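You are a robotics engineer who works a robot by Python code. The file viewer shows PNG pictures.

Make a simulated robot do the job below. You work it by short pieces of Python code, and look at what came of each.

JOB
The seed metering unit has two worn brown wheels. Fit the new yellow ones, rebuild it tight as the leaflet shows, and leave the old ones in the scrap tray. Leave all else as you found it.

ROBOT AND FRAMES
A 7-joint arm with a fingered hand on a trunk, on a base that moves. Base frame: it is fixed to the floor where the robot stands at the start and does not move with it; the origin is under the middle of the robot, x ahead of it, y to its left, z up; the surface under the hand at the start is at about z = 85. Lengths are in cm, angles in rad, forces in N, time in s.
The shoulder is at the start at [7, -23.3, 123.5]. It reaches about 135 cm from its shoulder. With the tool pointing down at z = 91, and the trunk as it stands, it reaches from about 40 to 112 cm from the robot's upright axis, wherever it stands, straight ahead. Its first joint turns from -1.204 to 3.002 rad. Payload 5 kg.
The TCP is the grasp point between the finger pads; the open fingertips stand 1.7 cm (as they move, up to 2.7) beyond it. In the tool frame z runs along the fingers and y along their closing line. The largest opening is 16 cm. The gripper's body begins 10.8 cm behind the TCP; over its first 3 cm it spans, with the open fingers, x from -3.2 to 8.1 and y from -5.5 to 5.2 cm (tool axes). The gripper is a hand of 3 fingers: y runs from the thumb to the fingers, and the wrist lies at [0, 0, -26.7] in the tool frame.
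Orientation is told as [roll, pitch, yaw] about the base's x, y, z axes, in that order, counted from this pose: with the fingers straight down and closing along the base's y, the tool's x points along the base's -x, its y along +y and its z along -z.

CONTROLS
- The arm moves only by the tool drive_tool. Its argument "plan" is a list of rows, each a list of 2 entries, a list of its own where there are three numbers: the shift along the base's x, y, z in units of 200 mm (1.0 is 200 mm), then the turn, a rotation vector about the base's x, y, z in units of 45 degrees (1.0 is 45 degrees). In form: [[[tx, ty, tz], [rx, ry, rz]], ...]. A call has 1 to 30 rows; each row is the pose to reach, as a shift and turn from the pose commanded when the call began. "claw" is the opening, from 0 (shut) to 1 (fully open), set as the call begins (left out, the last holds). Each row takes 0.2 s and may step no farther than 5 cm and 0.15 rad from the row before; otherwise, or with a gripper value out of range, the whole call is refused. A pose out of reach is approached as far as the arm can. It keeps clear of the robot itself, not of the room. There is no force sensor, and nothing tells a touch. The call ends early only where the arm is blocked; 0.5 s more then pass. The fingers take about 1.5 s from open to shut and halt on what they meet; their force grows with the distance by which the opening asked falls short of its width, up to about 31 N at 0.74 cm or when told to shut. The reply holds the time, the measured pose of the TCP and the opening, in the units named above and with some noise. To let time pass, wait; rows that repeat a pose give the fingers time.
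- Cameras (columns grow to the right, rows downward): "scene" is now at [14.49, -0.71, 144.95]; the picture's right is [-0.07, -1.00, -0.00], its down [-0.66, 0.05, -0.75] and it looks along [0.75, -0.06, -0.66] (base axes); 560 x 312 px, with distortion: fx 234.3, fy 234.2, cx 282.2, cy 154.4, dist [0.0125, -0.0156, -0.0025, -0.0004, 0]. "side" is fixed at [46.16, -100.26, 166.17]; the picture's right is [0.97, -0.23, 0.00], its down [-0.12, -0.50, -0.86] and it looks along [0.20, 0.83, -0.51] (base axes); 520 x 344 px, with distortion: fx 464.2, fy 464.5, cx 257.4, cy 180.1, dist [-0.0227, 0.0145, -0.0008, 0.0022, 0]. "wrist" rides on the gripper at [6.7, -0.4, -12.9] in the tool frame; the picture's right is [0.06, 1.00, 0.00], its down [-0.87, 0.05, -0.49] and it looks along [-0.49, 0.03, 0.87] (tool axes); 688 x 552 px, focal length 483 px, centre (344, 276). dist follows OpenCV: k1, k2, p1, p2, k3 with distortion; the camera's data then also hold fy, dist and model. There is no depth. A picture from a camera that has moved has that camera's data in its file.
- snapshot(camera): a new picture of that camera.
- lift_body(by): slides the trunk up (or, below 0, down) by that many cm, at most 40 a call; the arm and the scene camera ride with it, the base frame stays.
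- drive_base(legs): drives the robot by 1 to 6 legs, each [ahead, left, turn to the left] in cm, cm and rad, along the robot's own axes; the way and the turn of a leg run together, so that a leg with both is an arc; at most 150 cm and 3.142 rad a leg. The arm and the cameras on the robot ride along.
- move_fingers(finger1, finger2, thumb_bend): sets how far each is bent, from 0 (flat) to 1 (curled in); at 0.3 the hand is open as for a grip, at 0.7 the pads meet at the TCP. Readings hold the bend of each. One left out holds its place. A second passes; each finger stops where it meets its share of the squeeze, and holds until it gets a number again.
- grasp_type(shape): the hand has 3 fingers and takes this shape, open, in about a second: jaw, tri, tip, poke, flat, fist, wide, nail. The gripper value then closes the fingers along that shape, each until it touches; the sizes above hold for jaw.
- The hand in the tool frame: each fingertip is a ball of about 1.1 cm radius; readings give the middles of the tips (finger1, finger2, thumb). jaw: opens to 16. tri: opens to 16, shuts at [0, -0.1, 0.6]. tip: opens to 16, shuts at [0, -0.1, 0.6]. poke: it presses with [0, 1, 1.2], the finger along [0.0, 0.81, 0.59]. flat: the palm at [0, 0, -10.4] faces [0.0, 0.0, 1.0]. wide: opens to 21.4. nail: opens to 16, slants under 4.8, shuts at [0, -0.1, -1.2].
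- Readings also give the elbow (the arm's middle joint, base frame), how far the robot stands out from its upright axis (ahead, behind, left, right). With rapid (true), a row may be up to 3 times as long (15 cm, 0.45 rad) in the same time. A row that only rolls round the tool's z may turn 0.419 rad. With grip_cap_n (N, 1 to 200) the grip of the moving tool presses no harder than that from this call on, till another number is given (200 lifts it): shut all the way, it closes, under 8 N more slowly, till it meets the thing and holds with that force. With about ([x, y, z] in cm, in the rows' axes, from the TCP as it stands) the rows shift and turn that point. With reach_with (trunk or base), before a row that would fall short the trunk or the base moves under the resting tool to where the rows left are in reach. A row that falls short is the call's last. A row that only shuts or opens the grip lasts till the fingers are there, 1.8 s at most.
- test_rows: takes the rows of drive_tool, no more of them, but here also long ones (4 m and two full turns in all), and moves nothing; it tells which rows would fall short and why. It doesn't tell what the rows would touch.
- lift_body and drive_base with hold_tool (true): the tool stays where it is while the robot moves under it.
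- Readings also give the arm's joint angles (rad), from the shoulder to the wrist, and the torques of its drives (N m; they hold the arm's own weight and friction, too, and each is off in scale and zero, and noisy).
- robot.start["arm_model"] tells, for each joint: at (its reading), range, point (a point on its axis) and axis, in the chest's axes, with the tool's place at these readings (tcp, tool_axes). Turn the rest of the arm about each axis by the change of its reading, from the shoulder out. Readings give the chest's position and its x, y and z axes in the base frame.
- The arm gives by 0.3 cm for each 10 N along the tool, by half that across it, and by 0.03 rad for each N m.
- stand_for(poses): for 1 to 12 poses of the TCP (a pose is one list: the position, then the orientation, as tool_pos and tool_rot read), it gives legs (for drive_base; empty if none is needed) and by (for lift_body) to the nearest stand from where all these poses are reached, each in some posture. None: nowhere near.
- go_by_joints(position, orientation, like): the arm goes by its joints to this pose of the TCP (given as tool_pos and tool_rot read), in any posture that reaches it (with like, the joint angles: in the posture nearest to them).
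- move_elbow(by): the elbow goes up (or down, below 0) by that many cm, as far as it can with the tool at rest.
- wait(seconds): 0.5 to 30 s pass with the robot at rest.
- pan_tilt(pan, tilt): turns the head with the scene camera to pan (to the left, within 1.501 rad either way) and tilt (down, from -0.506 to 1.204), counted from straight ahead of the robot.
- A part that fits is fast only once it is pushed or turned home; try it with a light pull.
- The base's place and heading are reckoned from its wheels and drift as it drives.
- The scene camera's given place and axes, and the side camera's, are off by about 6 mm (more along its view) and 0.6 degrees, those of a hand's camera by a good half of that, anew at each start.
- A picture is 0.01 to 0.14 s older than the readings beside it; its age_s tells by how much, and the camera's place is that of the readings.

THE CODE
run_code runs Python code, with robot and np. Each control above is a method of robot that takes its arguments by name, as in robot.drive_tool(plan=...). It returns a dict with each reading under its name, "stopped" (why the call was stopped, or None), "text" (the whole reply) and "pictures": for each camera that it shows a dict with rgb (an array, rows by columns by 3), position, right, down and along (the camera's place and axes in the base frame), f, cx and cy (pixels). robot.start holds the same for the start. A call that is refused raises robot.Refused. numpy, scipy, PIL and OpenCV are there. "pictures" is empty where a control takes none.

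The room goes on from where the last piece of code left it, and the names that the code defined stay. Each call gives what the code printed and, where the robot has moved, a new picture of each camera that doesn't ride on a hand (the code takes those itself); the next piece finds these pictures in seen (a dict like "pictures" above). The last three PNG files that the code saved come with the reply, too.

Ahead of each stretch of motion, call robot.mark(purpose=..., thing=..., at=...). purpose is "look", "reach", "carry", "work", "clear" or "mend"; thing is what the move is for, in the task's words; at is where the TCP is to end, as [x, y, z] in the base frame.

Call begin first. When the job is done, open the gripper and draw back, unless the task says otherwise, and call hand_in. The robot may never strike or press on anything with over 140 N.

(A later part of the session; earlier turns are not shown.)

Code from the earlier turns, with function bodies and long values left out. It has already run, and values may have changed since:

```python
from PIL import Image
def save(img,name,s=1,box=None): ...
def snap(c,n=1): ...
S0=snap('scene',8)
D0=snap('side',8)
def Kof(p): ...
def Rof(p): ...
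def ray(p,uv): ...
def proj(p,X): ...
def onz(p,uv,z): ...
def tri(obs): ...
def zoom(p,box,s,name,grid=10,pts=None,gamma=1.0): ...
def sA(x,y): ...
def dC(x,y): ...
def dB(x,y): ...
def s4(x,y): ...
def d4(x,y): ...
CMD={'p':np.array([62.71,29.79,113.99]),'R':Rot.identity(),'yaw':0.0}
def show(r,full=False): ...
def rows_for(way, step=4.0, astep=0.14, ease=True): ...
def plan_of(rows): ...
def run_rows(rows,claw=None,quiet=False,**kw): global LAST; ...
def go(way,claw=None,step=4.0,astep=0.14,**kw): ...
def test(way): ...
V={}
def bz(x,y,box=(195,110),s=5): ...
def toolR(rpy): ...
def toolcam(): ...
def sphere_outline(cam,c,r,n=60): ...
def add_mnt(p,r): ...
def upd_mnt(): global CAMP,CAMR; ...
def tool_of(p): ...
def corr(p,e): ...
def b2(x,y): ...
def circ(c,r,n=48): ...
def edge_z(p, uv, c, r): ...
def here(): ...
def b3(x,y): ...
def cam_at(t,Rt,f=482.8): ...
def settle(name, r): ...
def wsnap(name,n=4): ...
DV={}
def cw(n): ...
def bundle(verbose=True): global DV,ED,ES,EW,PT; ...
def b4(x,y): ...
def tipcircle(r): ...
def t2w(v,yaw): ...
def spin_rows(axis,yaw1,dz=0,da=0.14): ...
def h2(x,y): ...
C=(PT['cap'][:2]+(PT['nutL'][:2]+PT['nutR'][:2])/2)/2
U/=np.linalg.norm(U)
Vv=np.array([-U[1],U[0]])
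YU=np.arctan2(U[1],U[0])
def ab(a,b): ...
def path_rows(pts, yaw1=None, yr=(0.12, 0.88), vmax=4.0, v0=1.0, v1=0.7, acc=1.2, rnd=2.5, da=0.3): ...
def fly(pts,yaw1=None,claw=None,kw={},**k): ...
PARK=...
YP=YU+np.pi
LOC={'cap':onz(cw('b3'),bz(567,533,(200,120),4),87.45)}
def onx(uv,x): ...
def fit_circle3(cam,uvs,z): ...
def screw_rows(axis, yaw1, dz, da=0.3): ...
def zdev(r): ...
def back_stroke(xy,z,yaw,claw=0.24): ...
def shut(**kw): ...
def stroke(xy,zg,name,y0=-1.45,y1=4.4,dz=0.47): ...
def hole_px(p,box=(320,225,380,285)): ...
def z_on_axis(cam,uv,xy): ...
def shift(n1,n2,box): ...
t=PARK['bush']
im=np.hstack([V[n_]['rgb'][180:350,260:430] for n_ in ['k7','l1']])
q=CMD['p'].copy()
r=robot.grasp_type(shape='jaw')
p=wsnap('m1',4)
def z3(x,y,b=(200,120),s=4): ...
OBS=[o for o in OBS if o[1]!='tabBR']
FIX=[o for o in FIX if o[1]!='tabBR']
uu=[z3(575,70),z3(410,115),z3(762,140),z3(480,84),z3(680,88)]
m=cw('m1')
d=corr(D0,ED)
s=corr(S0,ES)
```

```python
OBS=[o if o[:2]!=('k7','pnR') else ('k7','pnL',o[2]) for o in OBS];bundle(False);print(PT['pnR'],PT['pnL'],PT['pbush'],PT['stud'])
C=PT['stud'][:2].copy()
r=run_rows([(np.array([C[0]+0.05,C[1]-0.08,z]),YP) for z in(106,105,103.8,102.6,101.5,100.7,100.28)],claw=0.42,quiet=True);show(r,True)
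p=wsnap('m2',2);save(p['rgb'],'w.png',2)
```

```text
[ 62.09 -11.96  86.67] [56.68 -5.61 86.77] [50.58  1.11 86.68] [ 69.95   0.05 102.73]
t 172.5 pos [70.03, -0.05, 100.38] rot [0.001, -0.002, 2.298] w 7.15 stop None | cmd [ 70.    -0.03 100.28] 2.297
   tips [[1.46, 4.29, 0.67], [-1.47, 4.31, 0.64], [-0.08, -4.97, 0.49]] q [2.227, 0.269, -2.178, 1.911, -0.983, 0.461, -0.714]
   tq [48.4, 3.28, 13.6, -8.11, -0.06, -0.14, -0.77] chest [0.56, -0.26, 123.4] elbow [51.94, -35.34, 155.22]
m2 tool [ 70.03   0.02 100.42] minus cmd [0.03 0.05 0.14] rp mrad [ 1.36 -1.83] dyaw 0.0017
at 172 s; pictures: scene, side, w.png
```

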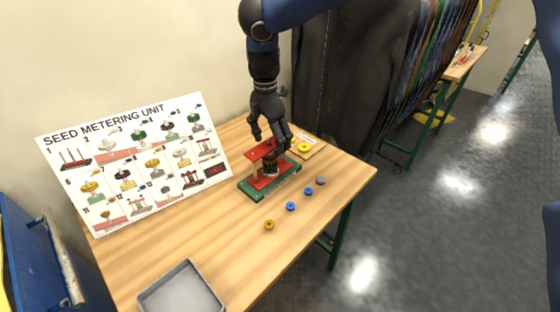

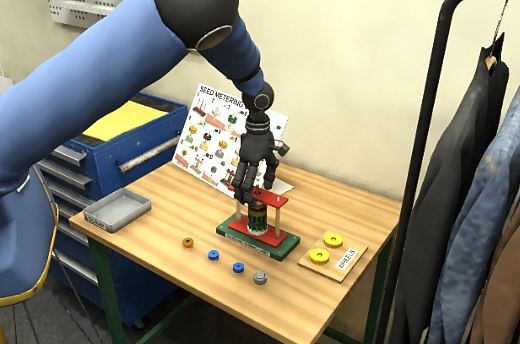

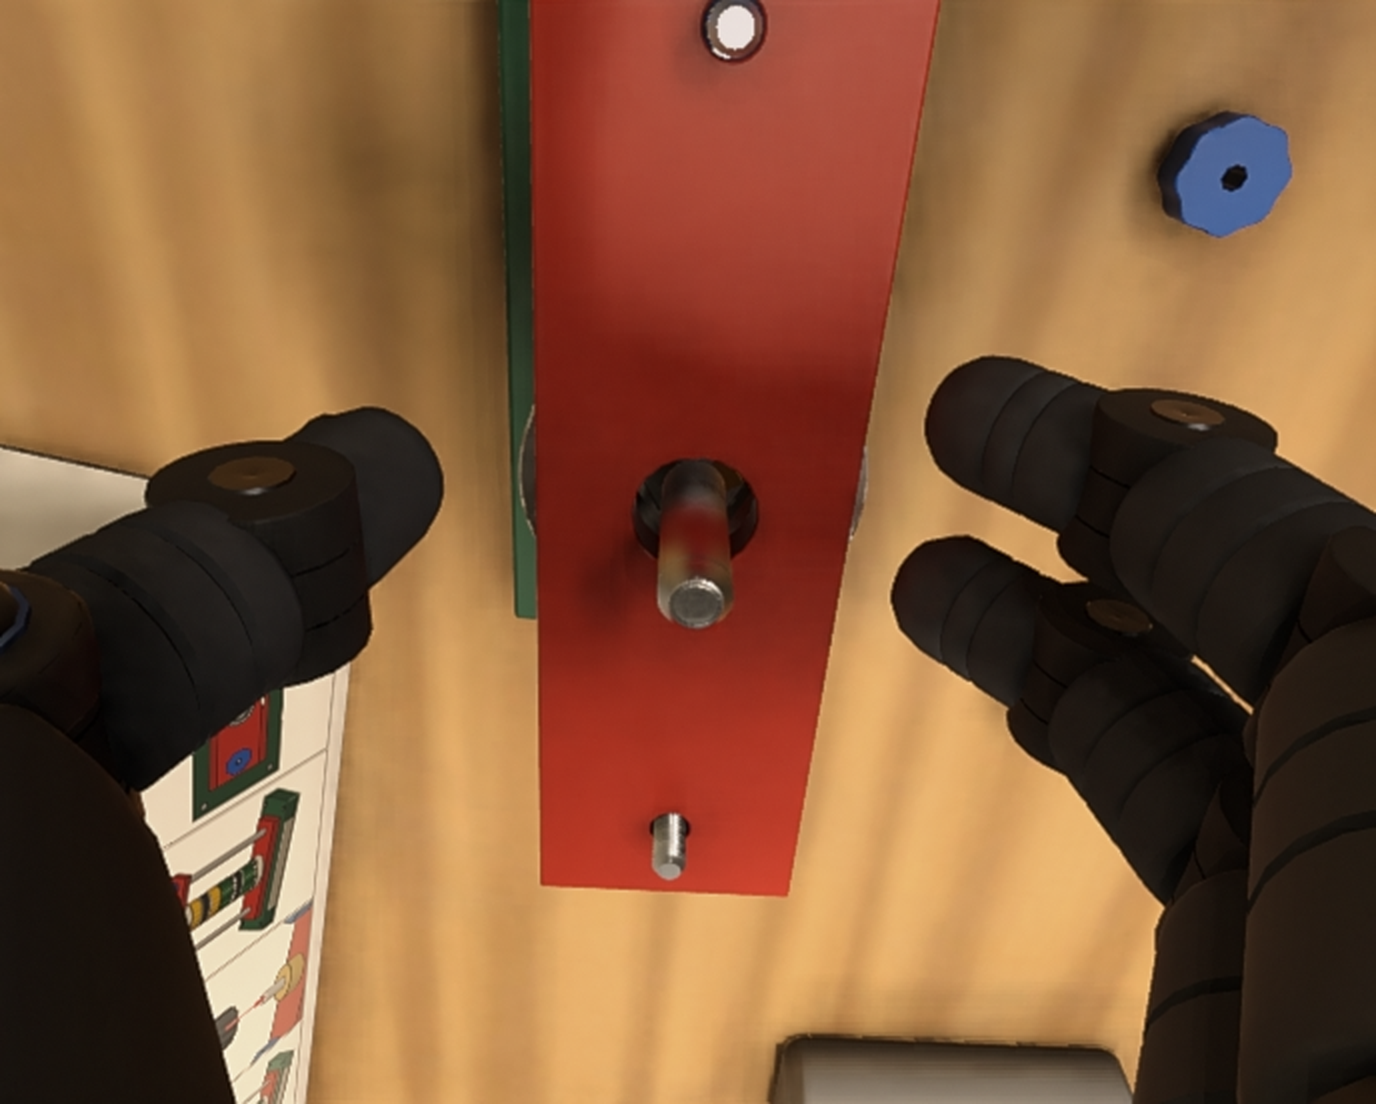

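```python
r=run_rows([(CMD['p'].copy(),CMD['yaw'])]*4,claw=0.0,quiet=True,grip_cap_n=15);show(r,True)
p=wsnap('m3',2)
robot.mark(purpose='carry',thing='red top plate',at=[*PARK['plate'],87.6])
q=CMD['p'].copy()
r=run_rows([(q+[0,0,z],CMD['yaw']) for z in(0.3,0.8,1.4,2.2,3.2,4.2)],quiet=True);show(r,True)
p=wsnap('m4',3)
Image.fromarray(np.hstack([V[n_]['rgb'][:480,200:520] for n_ in ['m3','m4']])).resize((1440,1080),Image.LANCZOS).save('w.png')
zoom(snap('side',6),(215,150,305,230),12,'b.png',grid=5,gamma=0.7)
```

```text
t 174.2 pos [70.03, -0.05, 100.39] rot [0.001, -0.002, 2.298] w 4.49 stop None | cmd [ 70.    -0.03 100.28] 2.297
   tips [[1.55, 3.04, 0.57], [-1.51, 3.04, 0.57], [-0.01, -3.44, 0.39]] q [2.227, 0.269, -2.178, 1.911, -0.983, 0.459, -0.712]
   tq [49.08, 2.52, 12.26, -8.83, -0.2, -0.21, -0.9] chest [0.56, -0.26, 123.4] elbow [51.94, -35.34, 155.22]
m3 tool [ 70.03   0.02 100.43] minus cmd [0.03 0.05 0.15] rp mrad [ 0.85 -1.86] dyaw 0.0016
t 175.8 pos [70.08, -0.08, 104.58] rot [0.001, -0.002, 2.298] w 4.49 stop None | cmd [ 70.    -0.03 104.48] 2.297
   tips [[1.55, 3.04, 0.57], [-1.51, 3.04, 0.57], [-0.01, -3.44, 0.39]] q [2.278, 0.278, -2.161, 1.902, -1.007, 0.522, -0.726]
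   tq [45.86, 2.64, 13.93, -10.06, -0.33, -0.06, -0.89] chest [0.56, -0.26, 123.43] elbow [50.02, -35.64, 157.61]
m4 tool [ 69.99  -0.03 104.71] minus cmd [-0.01 -0.01  0.23] rp mrad [ 1.09 -2.48] dyaw 0.0026
at 176 s; pictures: scene, side, w.png, b.png
```

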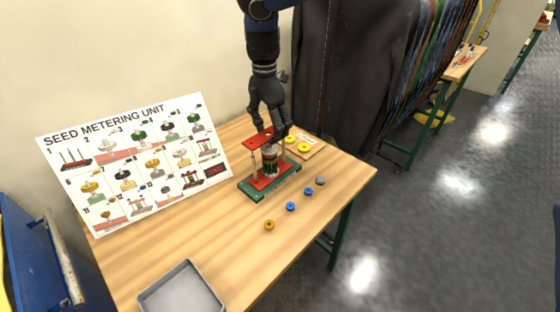

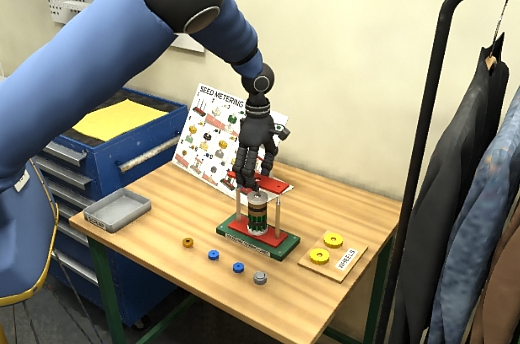

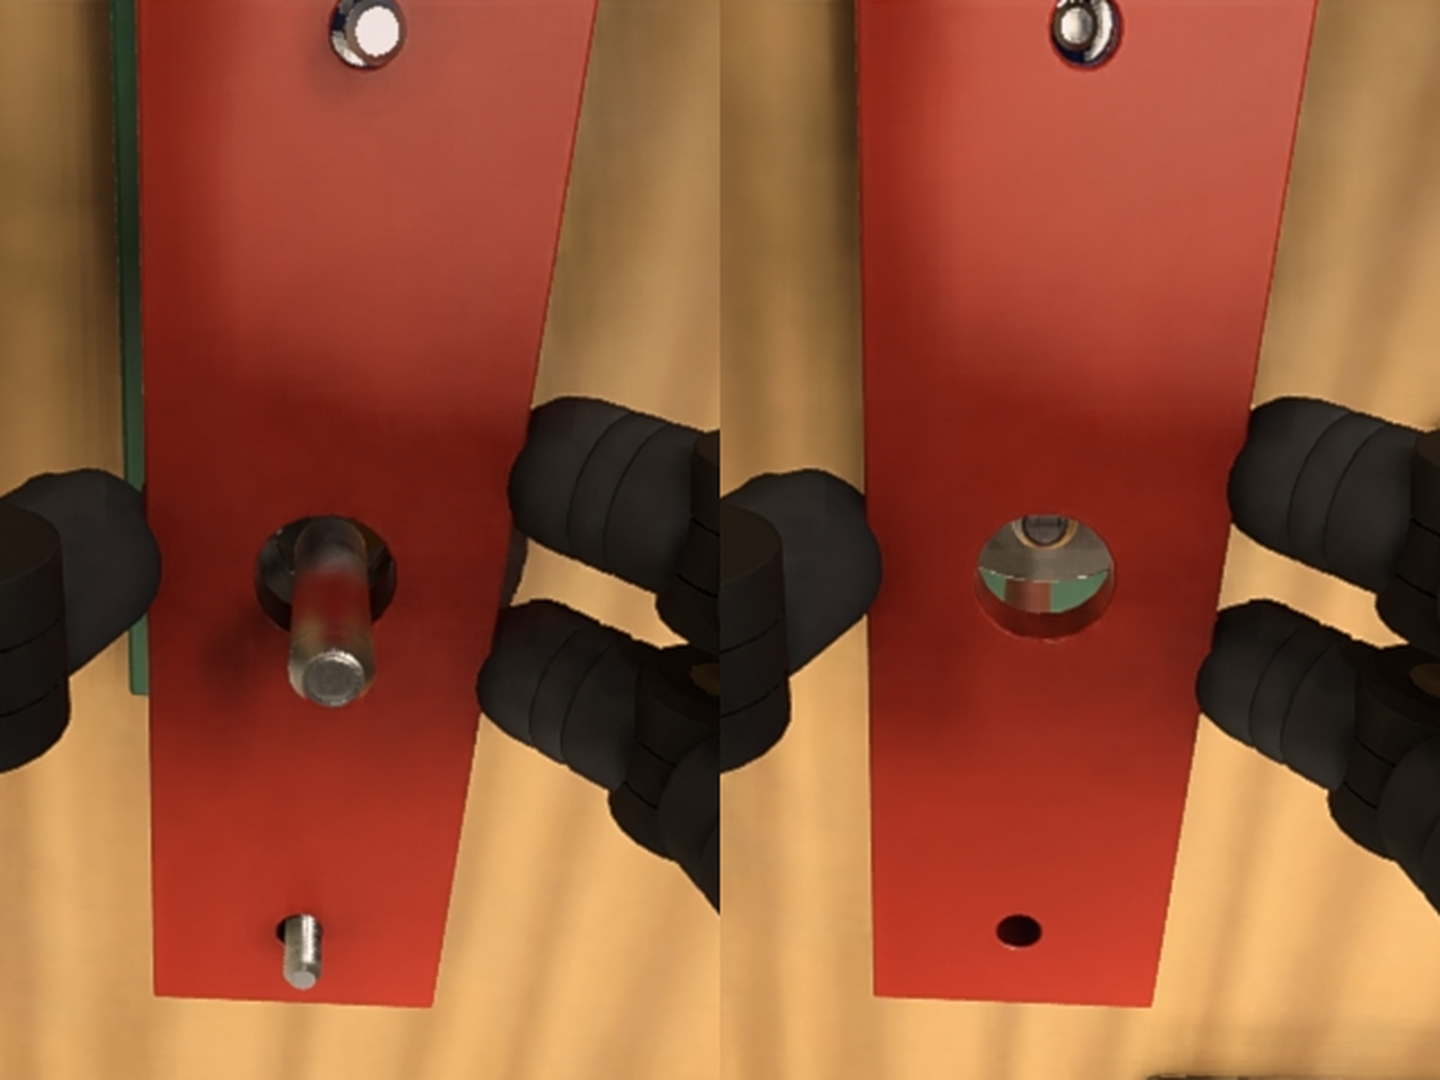

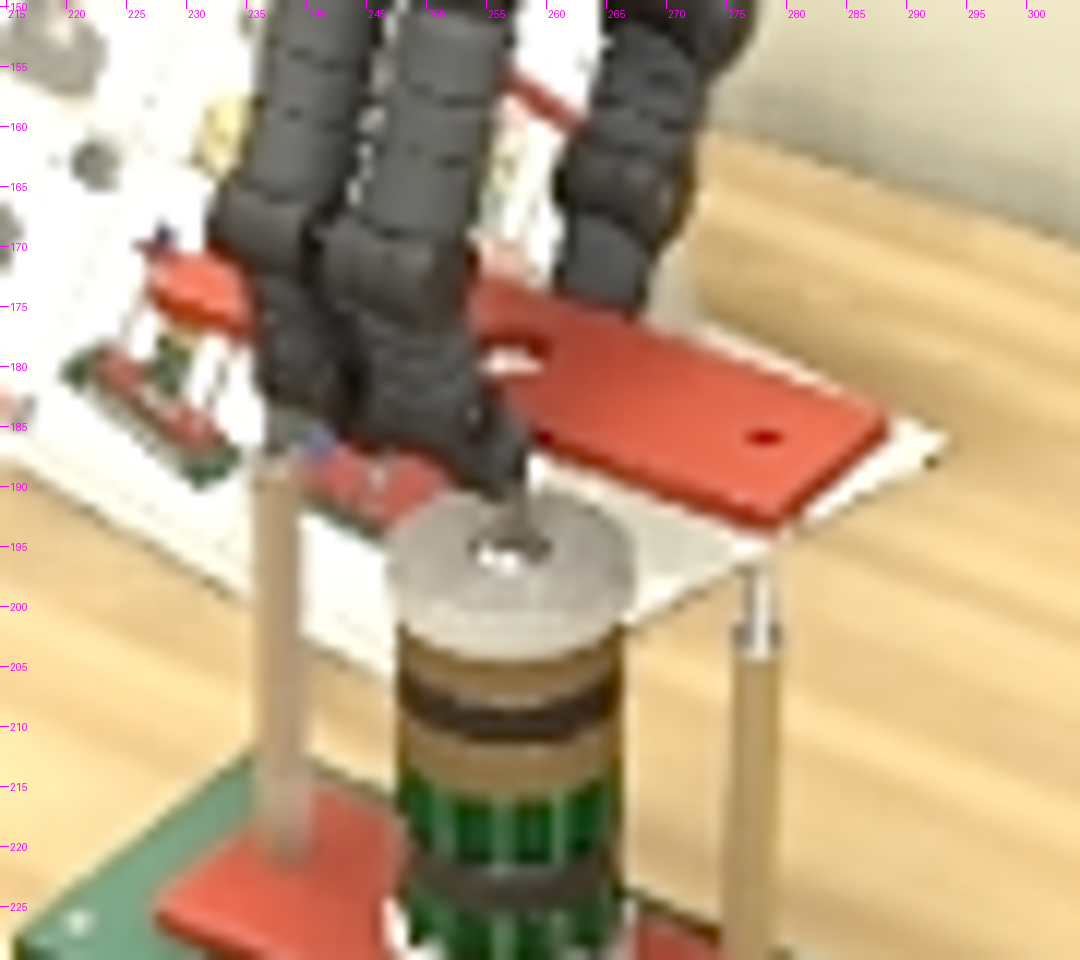

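```python
t=(PT['pnR'][:2]+PT['pnL'][:2])/2-np.array([0.03,0.1]);PARK['plate']=t
r=fly([(*t,104.5),(*t,87.3)],YP,v1=0.3,rnd=5,kw=dict(quiet=True));show(r,True);print(zdev(r))
p=wsnap('n1',2)
robot.mark(purpose='clear',thing='red top plate',at=[*t,93])
r=run_rows([(CMD['p']+[0,0,0.05],CMD['yaw'])]*3,claw=0.43,quiet=True);print(zdev(r),r['width'])
p=wsnap('n2',2)
Image.fromarray(np.hstack([V[n_]['rgb'][:480,200:520] for n_ in ['n1','n2']])).resize((1440,1080),Image.LANCZOS).save('w.png')
```

```text
t 178.1 pos [59.37, -8.63, 87.49] rot [0.001, -0.002, 2.298] w 4.54 stop None | cmd [59.36 -8.88 87.3 ] 2.297
   tips [[1.55, 3.04, 0.57], [-1.51, 3.04, 0.57], [-0.01, -3.44, 0.39]] q [2.075, 0.436, -2.215, 2.204, -0.983, 0.136, -0.639]
   tq [42.81, -0.06, 10.75, -5.65, -0.46, 0.15, -0.98] chest [0.51, -0.42, 123.43] elbow [53.7, -44.32, 146.6]
0.31479176531543374
n1 tool [59.32 -8.68 87.61] minus cmd [-0.04  0.2   0.31] rp mrad [ 1.13 -2.42] dyaw 0.0018
0.04709657381181387 6.84
n2 tool [59.32 -8.87 87.4 ] minus cmd [-0.03  0.01  0.05] rp mrad [ 0.86 -2.04] dyaw 0.0009
at 180 s; pictures: scene, side, w.png
```

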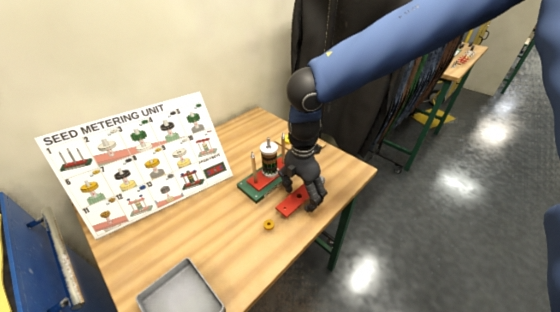

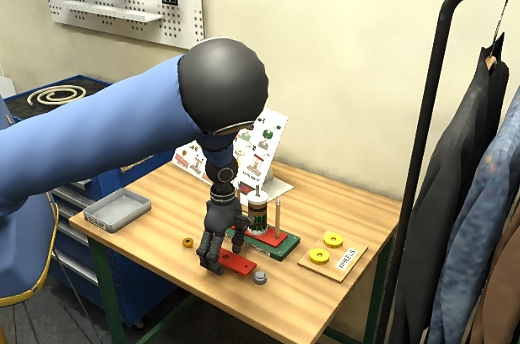

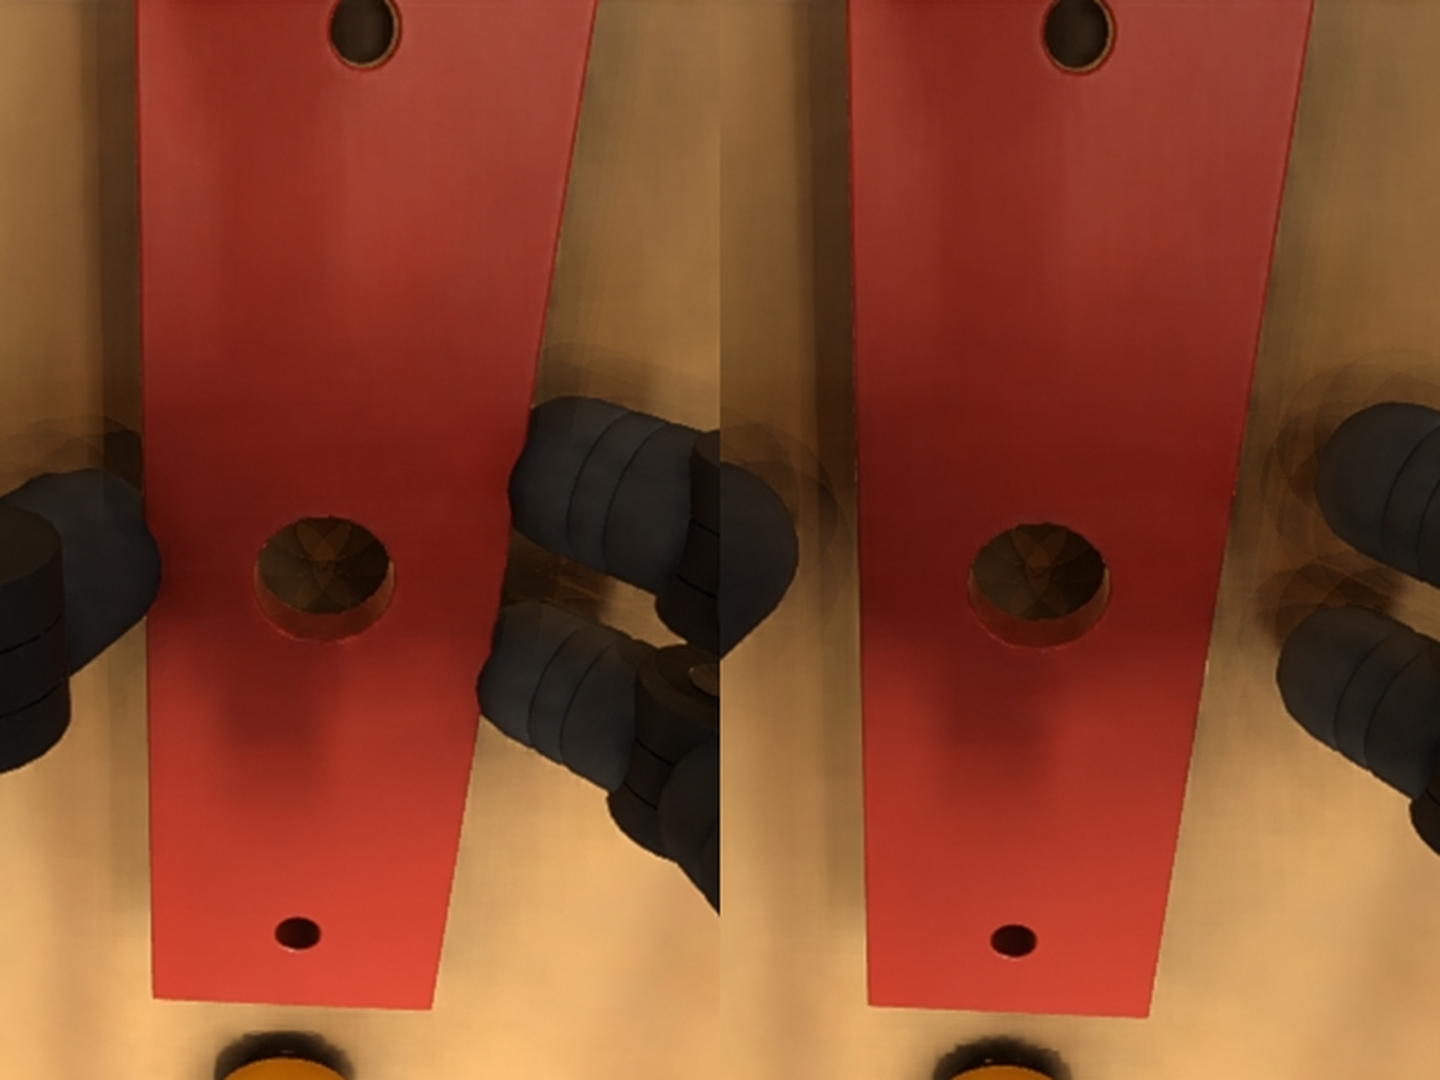

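```python
q=CMD['p'].copy()
robot.mark(purpose='reach',thing='white washer',at=[*C,98.5])
XY=C+np.array([0.0,-0.06])
r=fly([(q[0],q[1],106),(*XY,107),(*XY,102.5)],YP,rnd=5,kw=dict(quiet=True));show(r)
p=wsnap('o1',4);zoom(p,(230,90,470,330),5,'a.png',grid=20,gamma=0.9)
D4=snap('side',10);d=corr(D4,ED)
zoom(D4,(235,175,280,245),16,'c.png',grid=5,pts=proj(d,[[C[0]-0.58,C[1]-2.43,z] for z in range(87,100)]))
```

```text
t 182.5 pos [69.99, 0.19, 102.57] rot [0.001, -0.002, 2.298] w 6.88 stop None | cmd [ 69.95  -0.01 102.5 ] 2.297
   tips [[1.45, 4.48, 0.64], [-1.47, 4.49, 0.64], [-0.02, -4.58, 0.4]] q [2.215, 0.293, -2.114, 1.902, -1.059, 0.473, -0.737]
o1 tool [ 69.95   0.24 102.62] minus cmd [-0.    0.24  0.12] rp mrad [ 0.19 -2.41] dyaw 0.0021
at 183 s; pictures: scene, side, a.png, c.png
```

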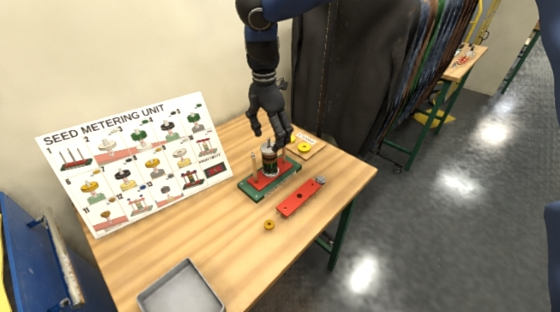

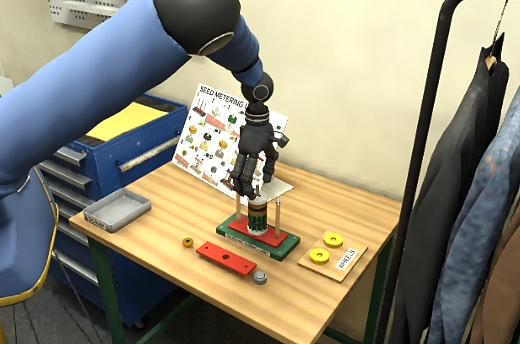

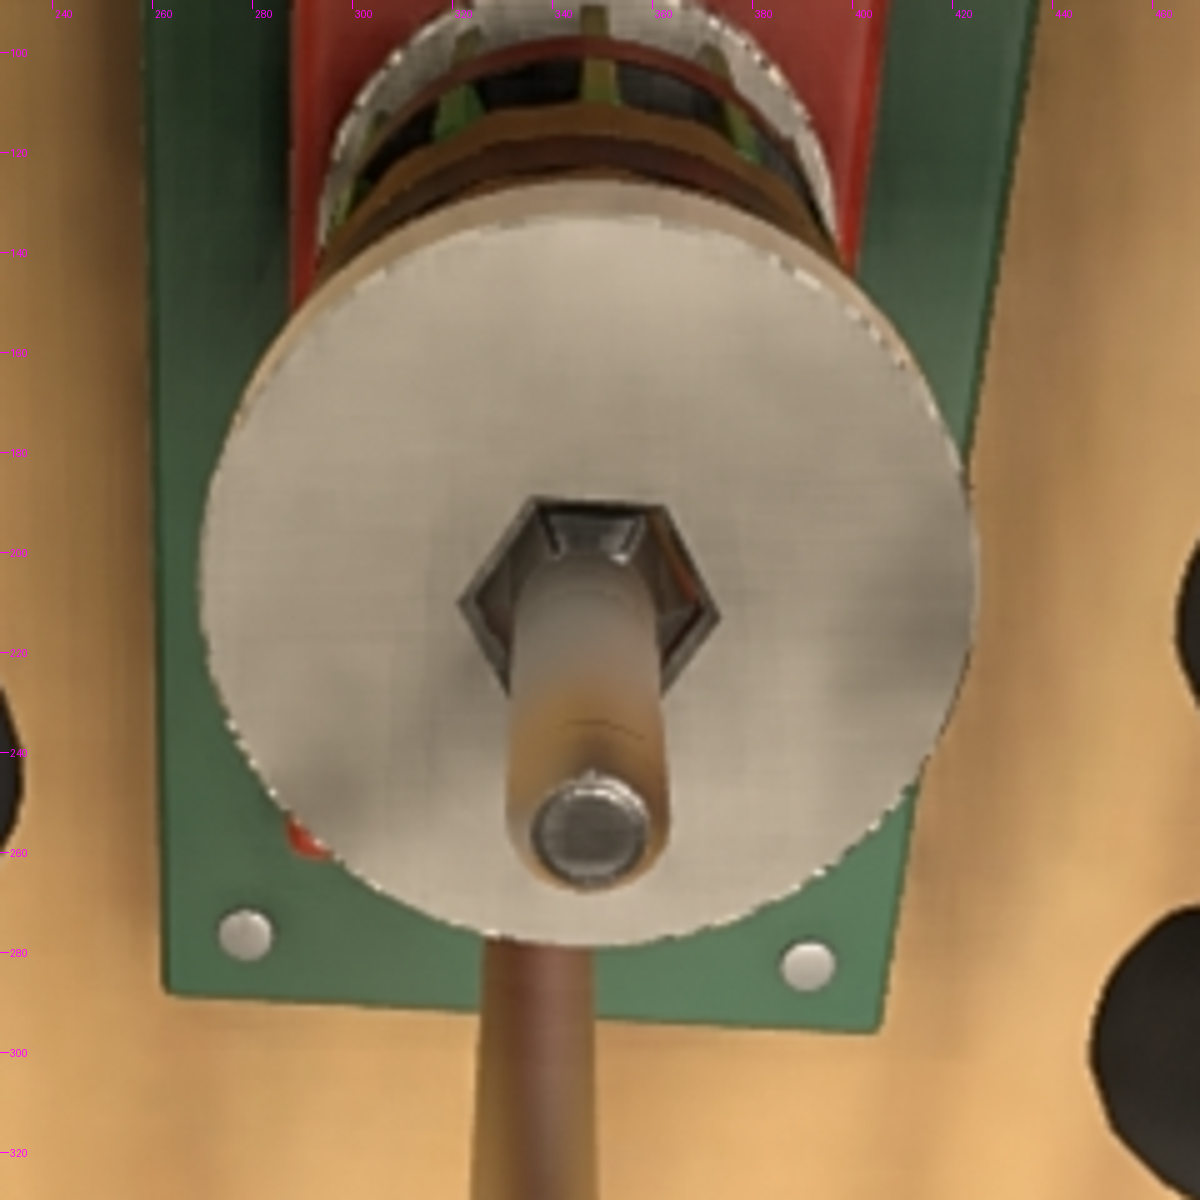

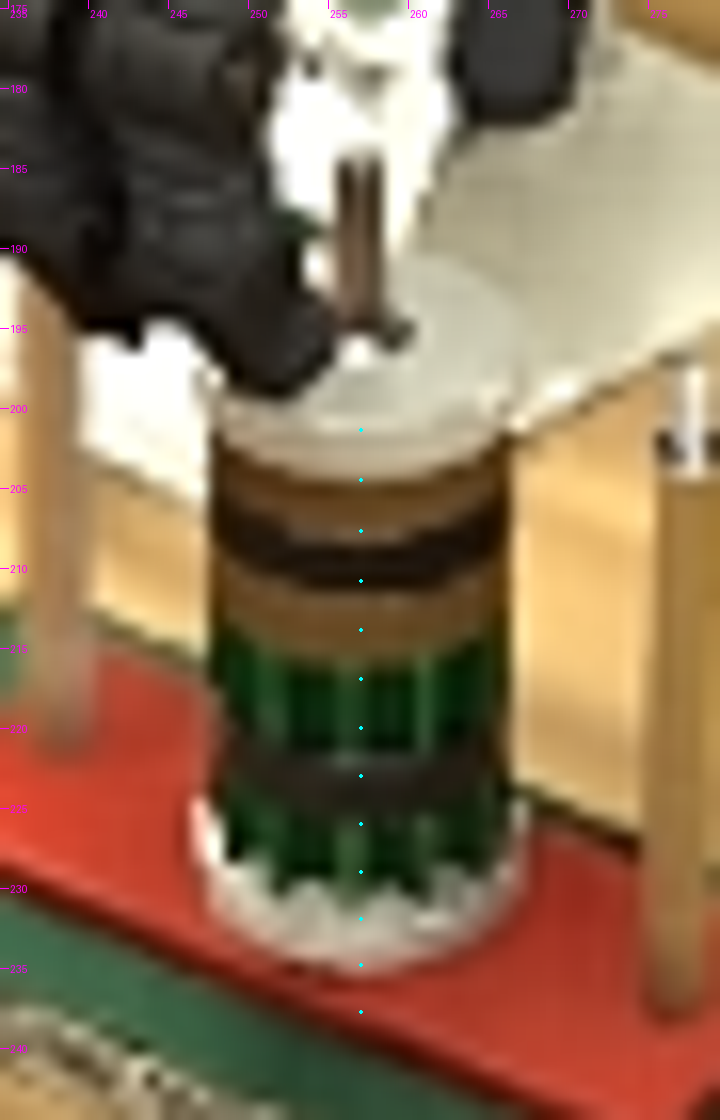

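```python
def z5(x,y): return bz(x,y,(230,90),5)
OBS+=[('o1','stud',z5(589,832)),('o1','scrBL',z5(246,935)),('o1','scrFL',z5(808,966)),('m2','stud',h2(696,602)),('m2','studR',h2(736,27)),('m2','studL',h2(668,870)),('m2','plBL',h2(540,885)),('m2','plFL',h2(789,896))]
bundle(False);C=PT['stud'][:2].copy();print(PT['stud'],DV['o1'])
o=cw('o1')
uu=[z5(*a) for a in[(199,580),(978,590),(600,215),(590,946),(300,320),(900,360),(290,820),(880,820)]]
for z in(98.4,98.7,99.0): print(z,fit_circle3(o,uu,z))
zw=z_on_axis(o,z5(589,608),C);print(zw)
H_=np.array([onz(o,z5(*a),zw)[:2]-C for a in[(458,602),(533,496),(665,507),(720,617)]]);print(np.linalg.norm(H_,axis=1),np.degrees(np.arctan2(H_[:,1],H_[:,0])),np.degrees(YU))
for nm,a,r_ in[('white bottom',(600,180),2.7),('brown2 bottom',(600,169),2.5),('black bottom',(600,136),2.5),('brown1 bottom',(600,100),2.5)]: print(nm,edge_z(o,z5(*a),C,r_))
```

```text
[ 69.96   0.06 102.68] [ 0.06  0.   -0.   -0.   -0.    0.  ]
98.4 (array([69.73,  0.26]), np.float64(2.9224270589929193))
98.7 (array([69.82,  0.18]), np.float64(2.8706884192332764))
99.0 (array([69.91,  0.09]), np.float64(2.8189497794744676))
99.16776046420112
[0.91 0.91 0.94 0.97] [  42.39  -21.11  -81.15 -138.68] -48.41374414493604
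white bottom 97.8031532601473
brown2 bottom 96.49852155685048
black bottom 95.27541150823583
brown1 bottom 93.76777494441347
at 183 s; pictures: none, as the robot has not moved
```

```python
XY=C+np.array([0.0,-0.1])
r=fly([(*XY,99.2)],YP,v1=0.4,kw=dict(quiet=True));print(zdev(r))
r=run_rows([(CMD['p'].copy(),CMD['yaw'])]*4,claw=0.0,quiet=True,grip_cap_n=15);show(r,True);print(tipcircle(r))
p=wsnap('o2',3)
robot.mark(purpose='carry',thing='white washer',at=[*PARK['plate'],88.4])
q=CMD['p'].copy()
r=run_rows([(q+[0,0,z],CMD['yaw']) for z in(0.3,0.8,1.5,2.3)],quiet=True);show(r,True);print(tipcircle(r))
p=wsnap('o3',3)
im=np.hstack([V[n_]['rgb'][110:380,220:480] for n_ in ['o2','o3']])
zoom(im,(0,0,520,270),2.9,'a.png',grid=20,gamma=0.9)
zoom(snap('side',6),(225,160,295,230),14,'b.png',grid=5,gamma=0.8)
```

```text
0.21240748253535457
t 185.5 pos [70.0, -0.06, 99.35] rot [0.001, -0.002, 2.298] w 4.89 stop None | cmd [69.96 -0.04 99.2 ] 2.297
   tips [[1.49, 3.29, 0.63], [-1.42, 3.32, 0.64], [-0.01, -3.69, 0.41]] q [2.178, 0.286, -2.133, 1.909, -1.035, 0.426, -0.726]
   tq [48.65, 2.32, 13.07, -8.81, -0.13, -0.13, -1.17] chest [0.64, -0.33, 123.43] elbow [53.23, -36.09, 153.26]
(array([ 0.  , -0.04]), np.float64(3.648932532920464))
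o2 tool [69.97  0.09 99.4 ] minus cmd [0.01 0.13 0.2 ] rp mrad [ 0.77 -2.19] dyaw 0.0017
t 186.9 pos [69.89, 0.02, 101.64] rot [0.001, -0.002, 2.298] w 4.87 stop None | cmd [ 69.96  -0.04 101.5 ] 2.297
   tips [[1.49, 3.29, 0.63], [-1.42, 3.32, 0.64], [-0.01, -3.69, 0.41]] q [2.204, 0.293, -2.119, 1.906, -1.052, 0.457, -0.733]
   tq [48.82, 1.54, 14.05, -8.47, -0.27, 0.18, -1.03] chest [0.64, -0.33, 123.43] elbow [52.22, -36.3, 154.03]
(array([ 0.  , -0.04]), np.float64(3.648932532920464))
o3 tool [ 69.87   0.1  101.68] minus cmd [-0.09  0.14  0.18] rp mrad [ 1.28 -1.84] dyaw 0.0022
at 187 s; pictures: scene, side, a.png, b.png
```

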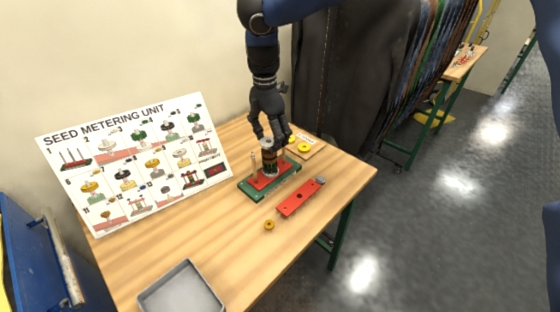

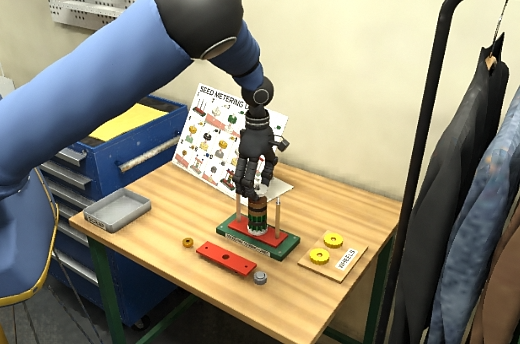

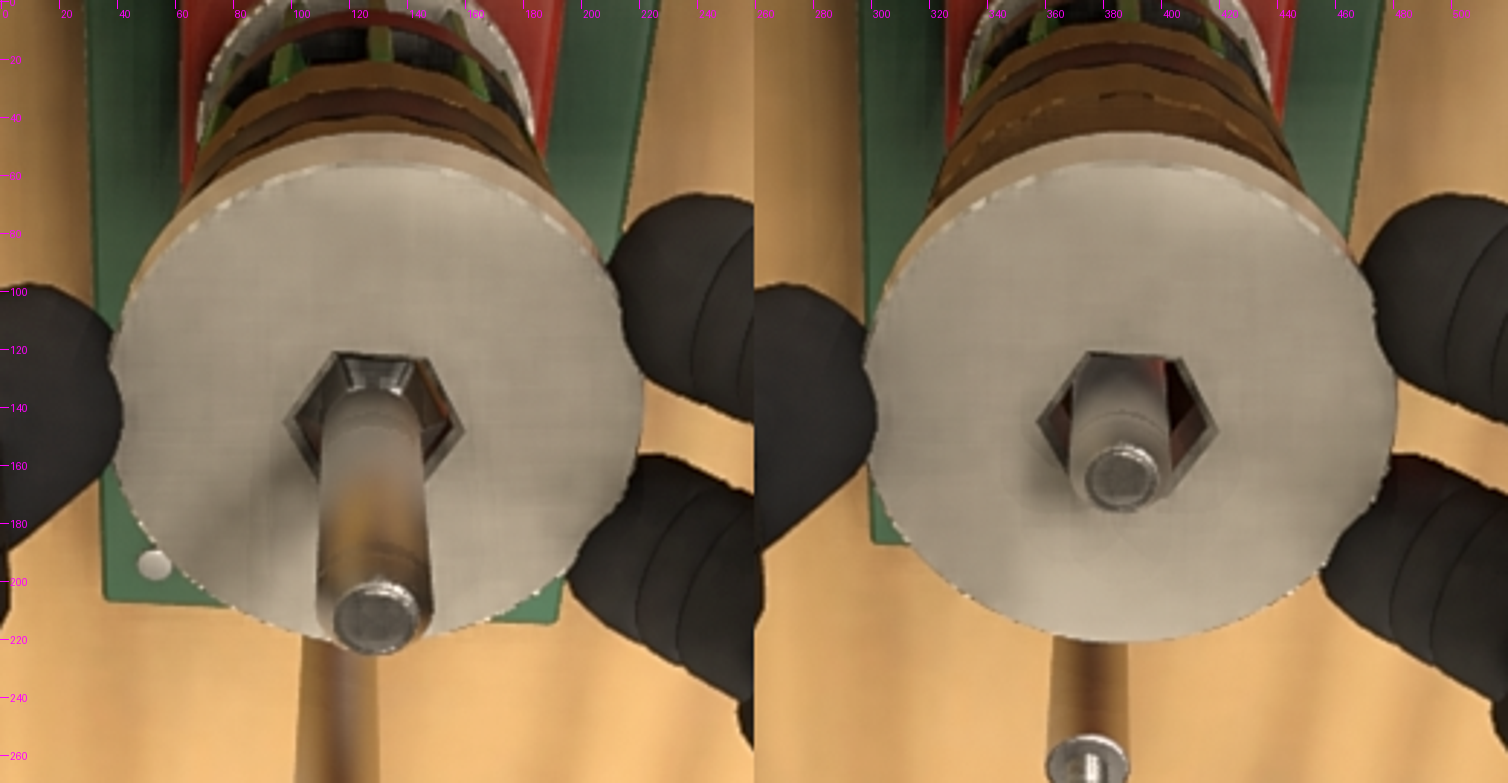

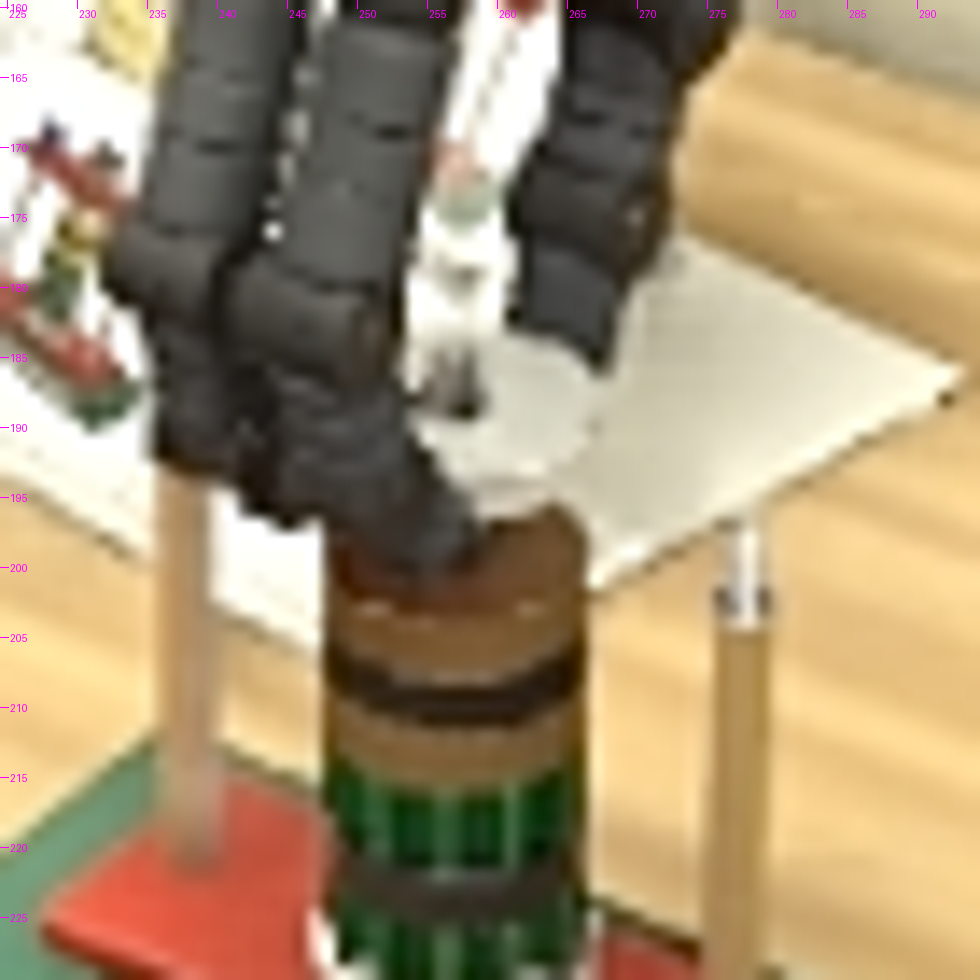

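```python
def zz(x,y): return (200+(x-720)/2.25-.5,y/2.25-.5)
n2=cw('n2')
hs=[onz(n2,zz(*a),87.3) for a in[(1078,32),(1039,585),(1013,941)]];print(hs)
LOC['plate']=hs[1];dd=hs[0]-hs[2];LOC['plate_ang']=np.arctan2(dd[1],dd[0]);print(LOC['plate_ang'],YU)
q=CMD['p'].copy();t=LOC['plate'][:2]-np.array([0.0,0.12])
r=fly([(q[0],q[1],107),(*t,105),(*t,88.2)],YP,v1=0.3,rnd=2.5,kw=dict(quiet=True));show(r,True);print(zdev(r))
p=wsnap('p1',2)
robot.mark(purpose='clear',thing='white washer',at=[*t,93])
r=run_rows([(CMD['p']+[0,0,0.1],CMD['yaw'])]*3,claw=0.43,quiet=True);print(zdev(r),r['width'])
p=wsnap('p2',2)
im=np.hstack([V[n_]['rgb'][110:380,220:480] for n_ in ['p1','p2']])
zoom(im,(0,0,520,270),2.9,'a.png',grid=20,gamma=0.9)
```

```text
[array([ 63.67, -13.58,  87.3 ]), array([59.37, -8.73, 87.3 ]), array([55.04, -3.82, 87.3 ])]
-0.8463775752610753 -0.8449792385472606
t 189.7 pos [59.38, -8.86, 88.48] rot [0.001, -0.002, 2.298] w 4.87 stop None | cmd [59.37 -8.85 88.2 ] 2.297
   tips [[1.49, 3.29, 0.63], [-1.42, 3.32, 0.64], [-0.01, -3.69, 0.41]] q [2.086, 0.442, -2.208, 2.206, -0.99, 0.15, -0.639]
   tq [42.07, -2.94, 11.1, -4.56, -0.06, -0.13, -0.95] chest [0.53, -0.33, 123.49] elbow [53.52, -44.56, 147.43]
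0.39514931676581
p1 tool [59.41 -8.84 88.6 ] minus cmd [0.04 0.01 0.4 ] rp mrad [-0.02 -1.79] dyaw 0.0013
0.16332341226809888 6.78
p2 tool [59.37 -8.9  88.46] minus cmd [-0.   -0.05  0.16] rp mrad [ 0.25 -2.99] dyaw 0.0021
at 191 s; pictures: scene, side, a.png
```

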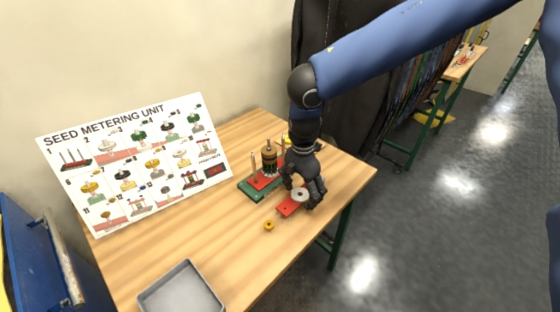

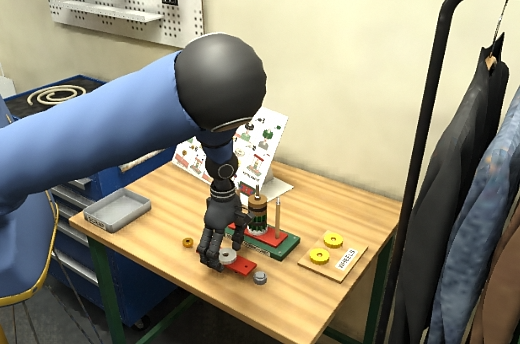

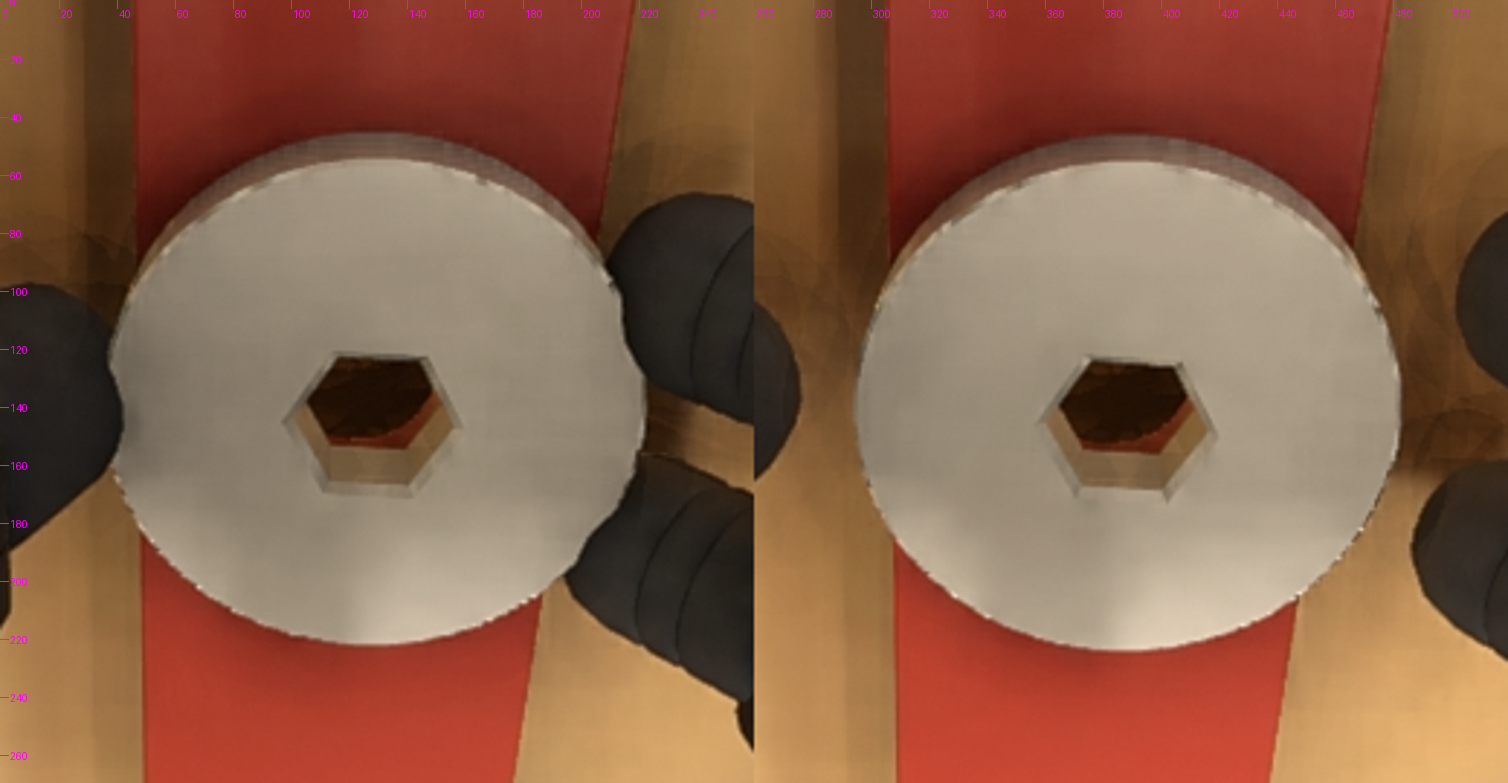

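```python
T1=ab(-43.3,-15.1);T2=ab(-37.7,-15.1)
test([(*T1,100,YP),(*T1,87,YP),(*T2,87,YP)])
q=CMD['p'].copy()
robot.mark(purpose='reach',thing='upper brown wheel',at=[*C,98.4])
XY=C+np.array([0.0,-0.1])
r=fly([(q[0],q[1],106),(*XY,107),(*XY,98.2)],YP,rnd=5,v1=0.4,kw=dict(quiet=True));show(r)
p=wsnap('q1',4);zoom(p,(230,110,470,350),5,'a.png',grid=20,gamma=0.7)
```

```text
every row is in reach
fingertips at the last pose, as now bent (base frame): [[31.4, 14.2, 86.5], [29.4, 16.4, 86.5], [37.1, 21.3, 86.6]]
t 194.2 pos [69.95, 0.06, 98.16] rot [0.001, -0.002, 2.298] w 6.83 stop None | cmd [69.96 -0.04 98.2 ] 2.297
   tips [[1.55, 4.41, 0.58], [-1.48, 4.51, 0.61], [0.0, -4.54, 0.5]] q [2.164, 0.284, -2.14, 1.909, -1.026, 0.41, -0.724]
q1 tool [70.02  0.07 98.24] minus cmd [0.06 0.12 0.04] rp mrad [ 0.93 -1.62] dyaw 0.0019
at 194 s; pictures: scene, side, a.png
```

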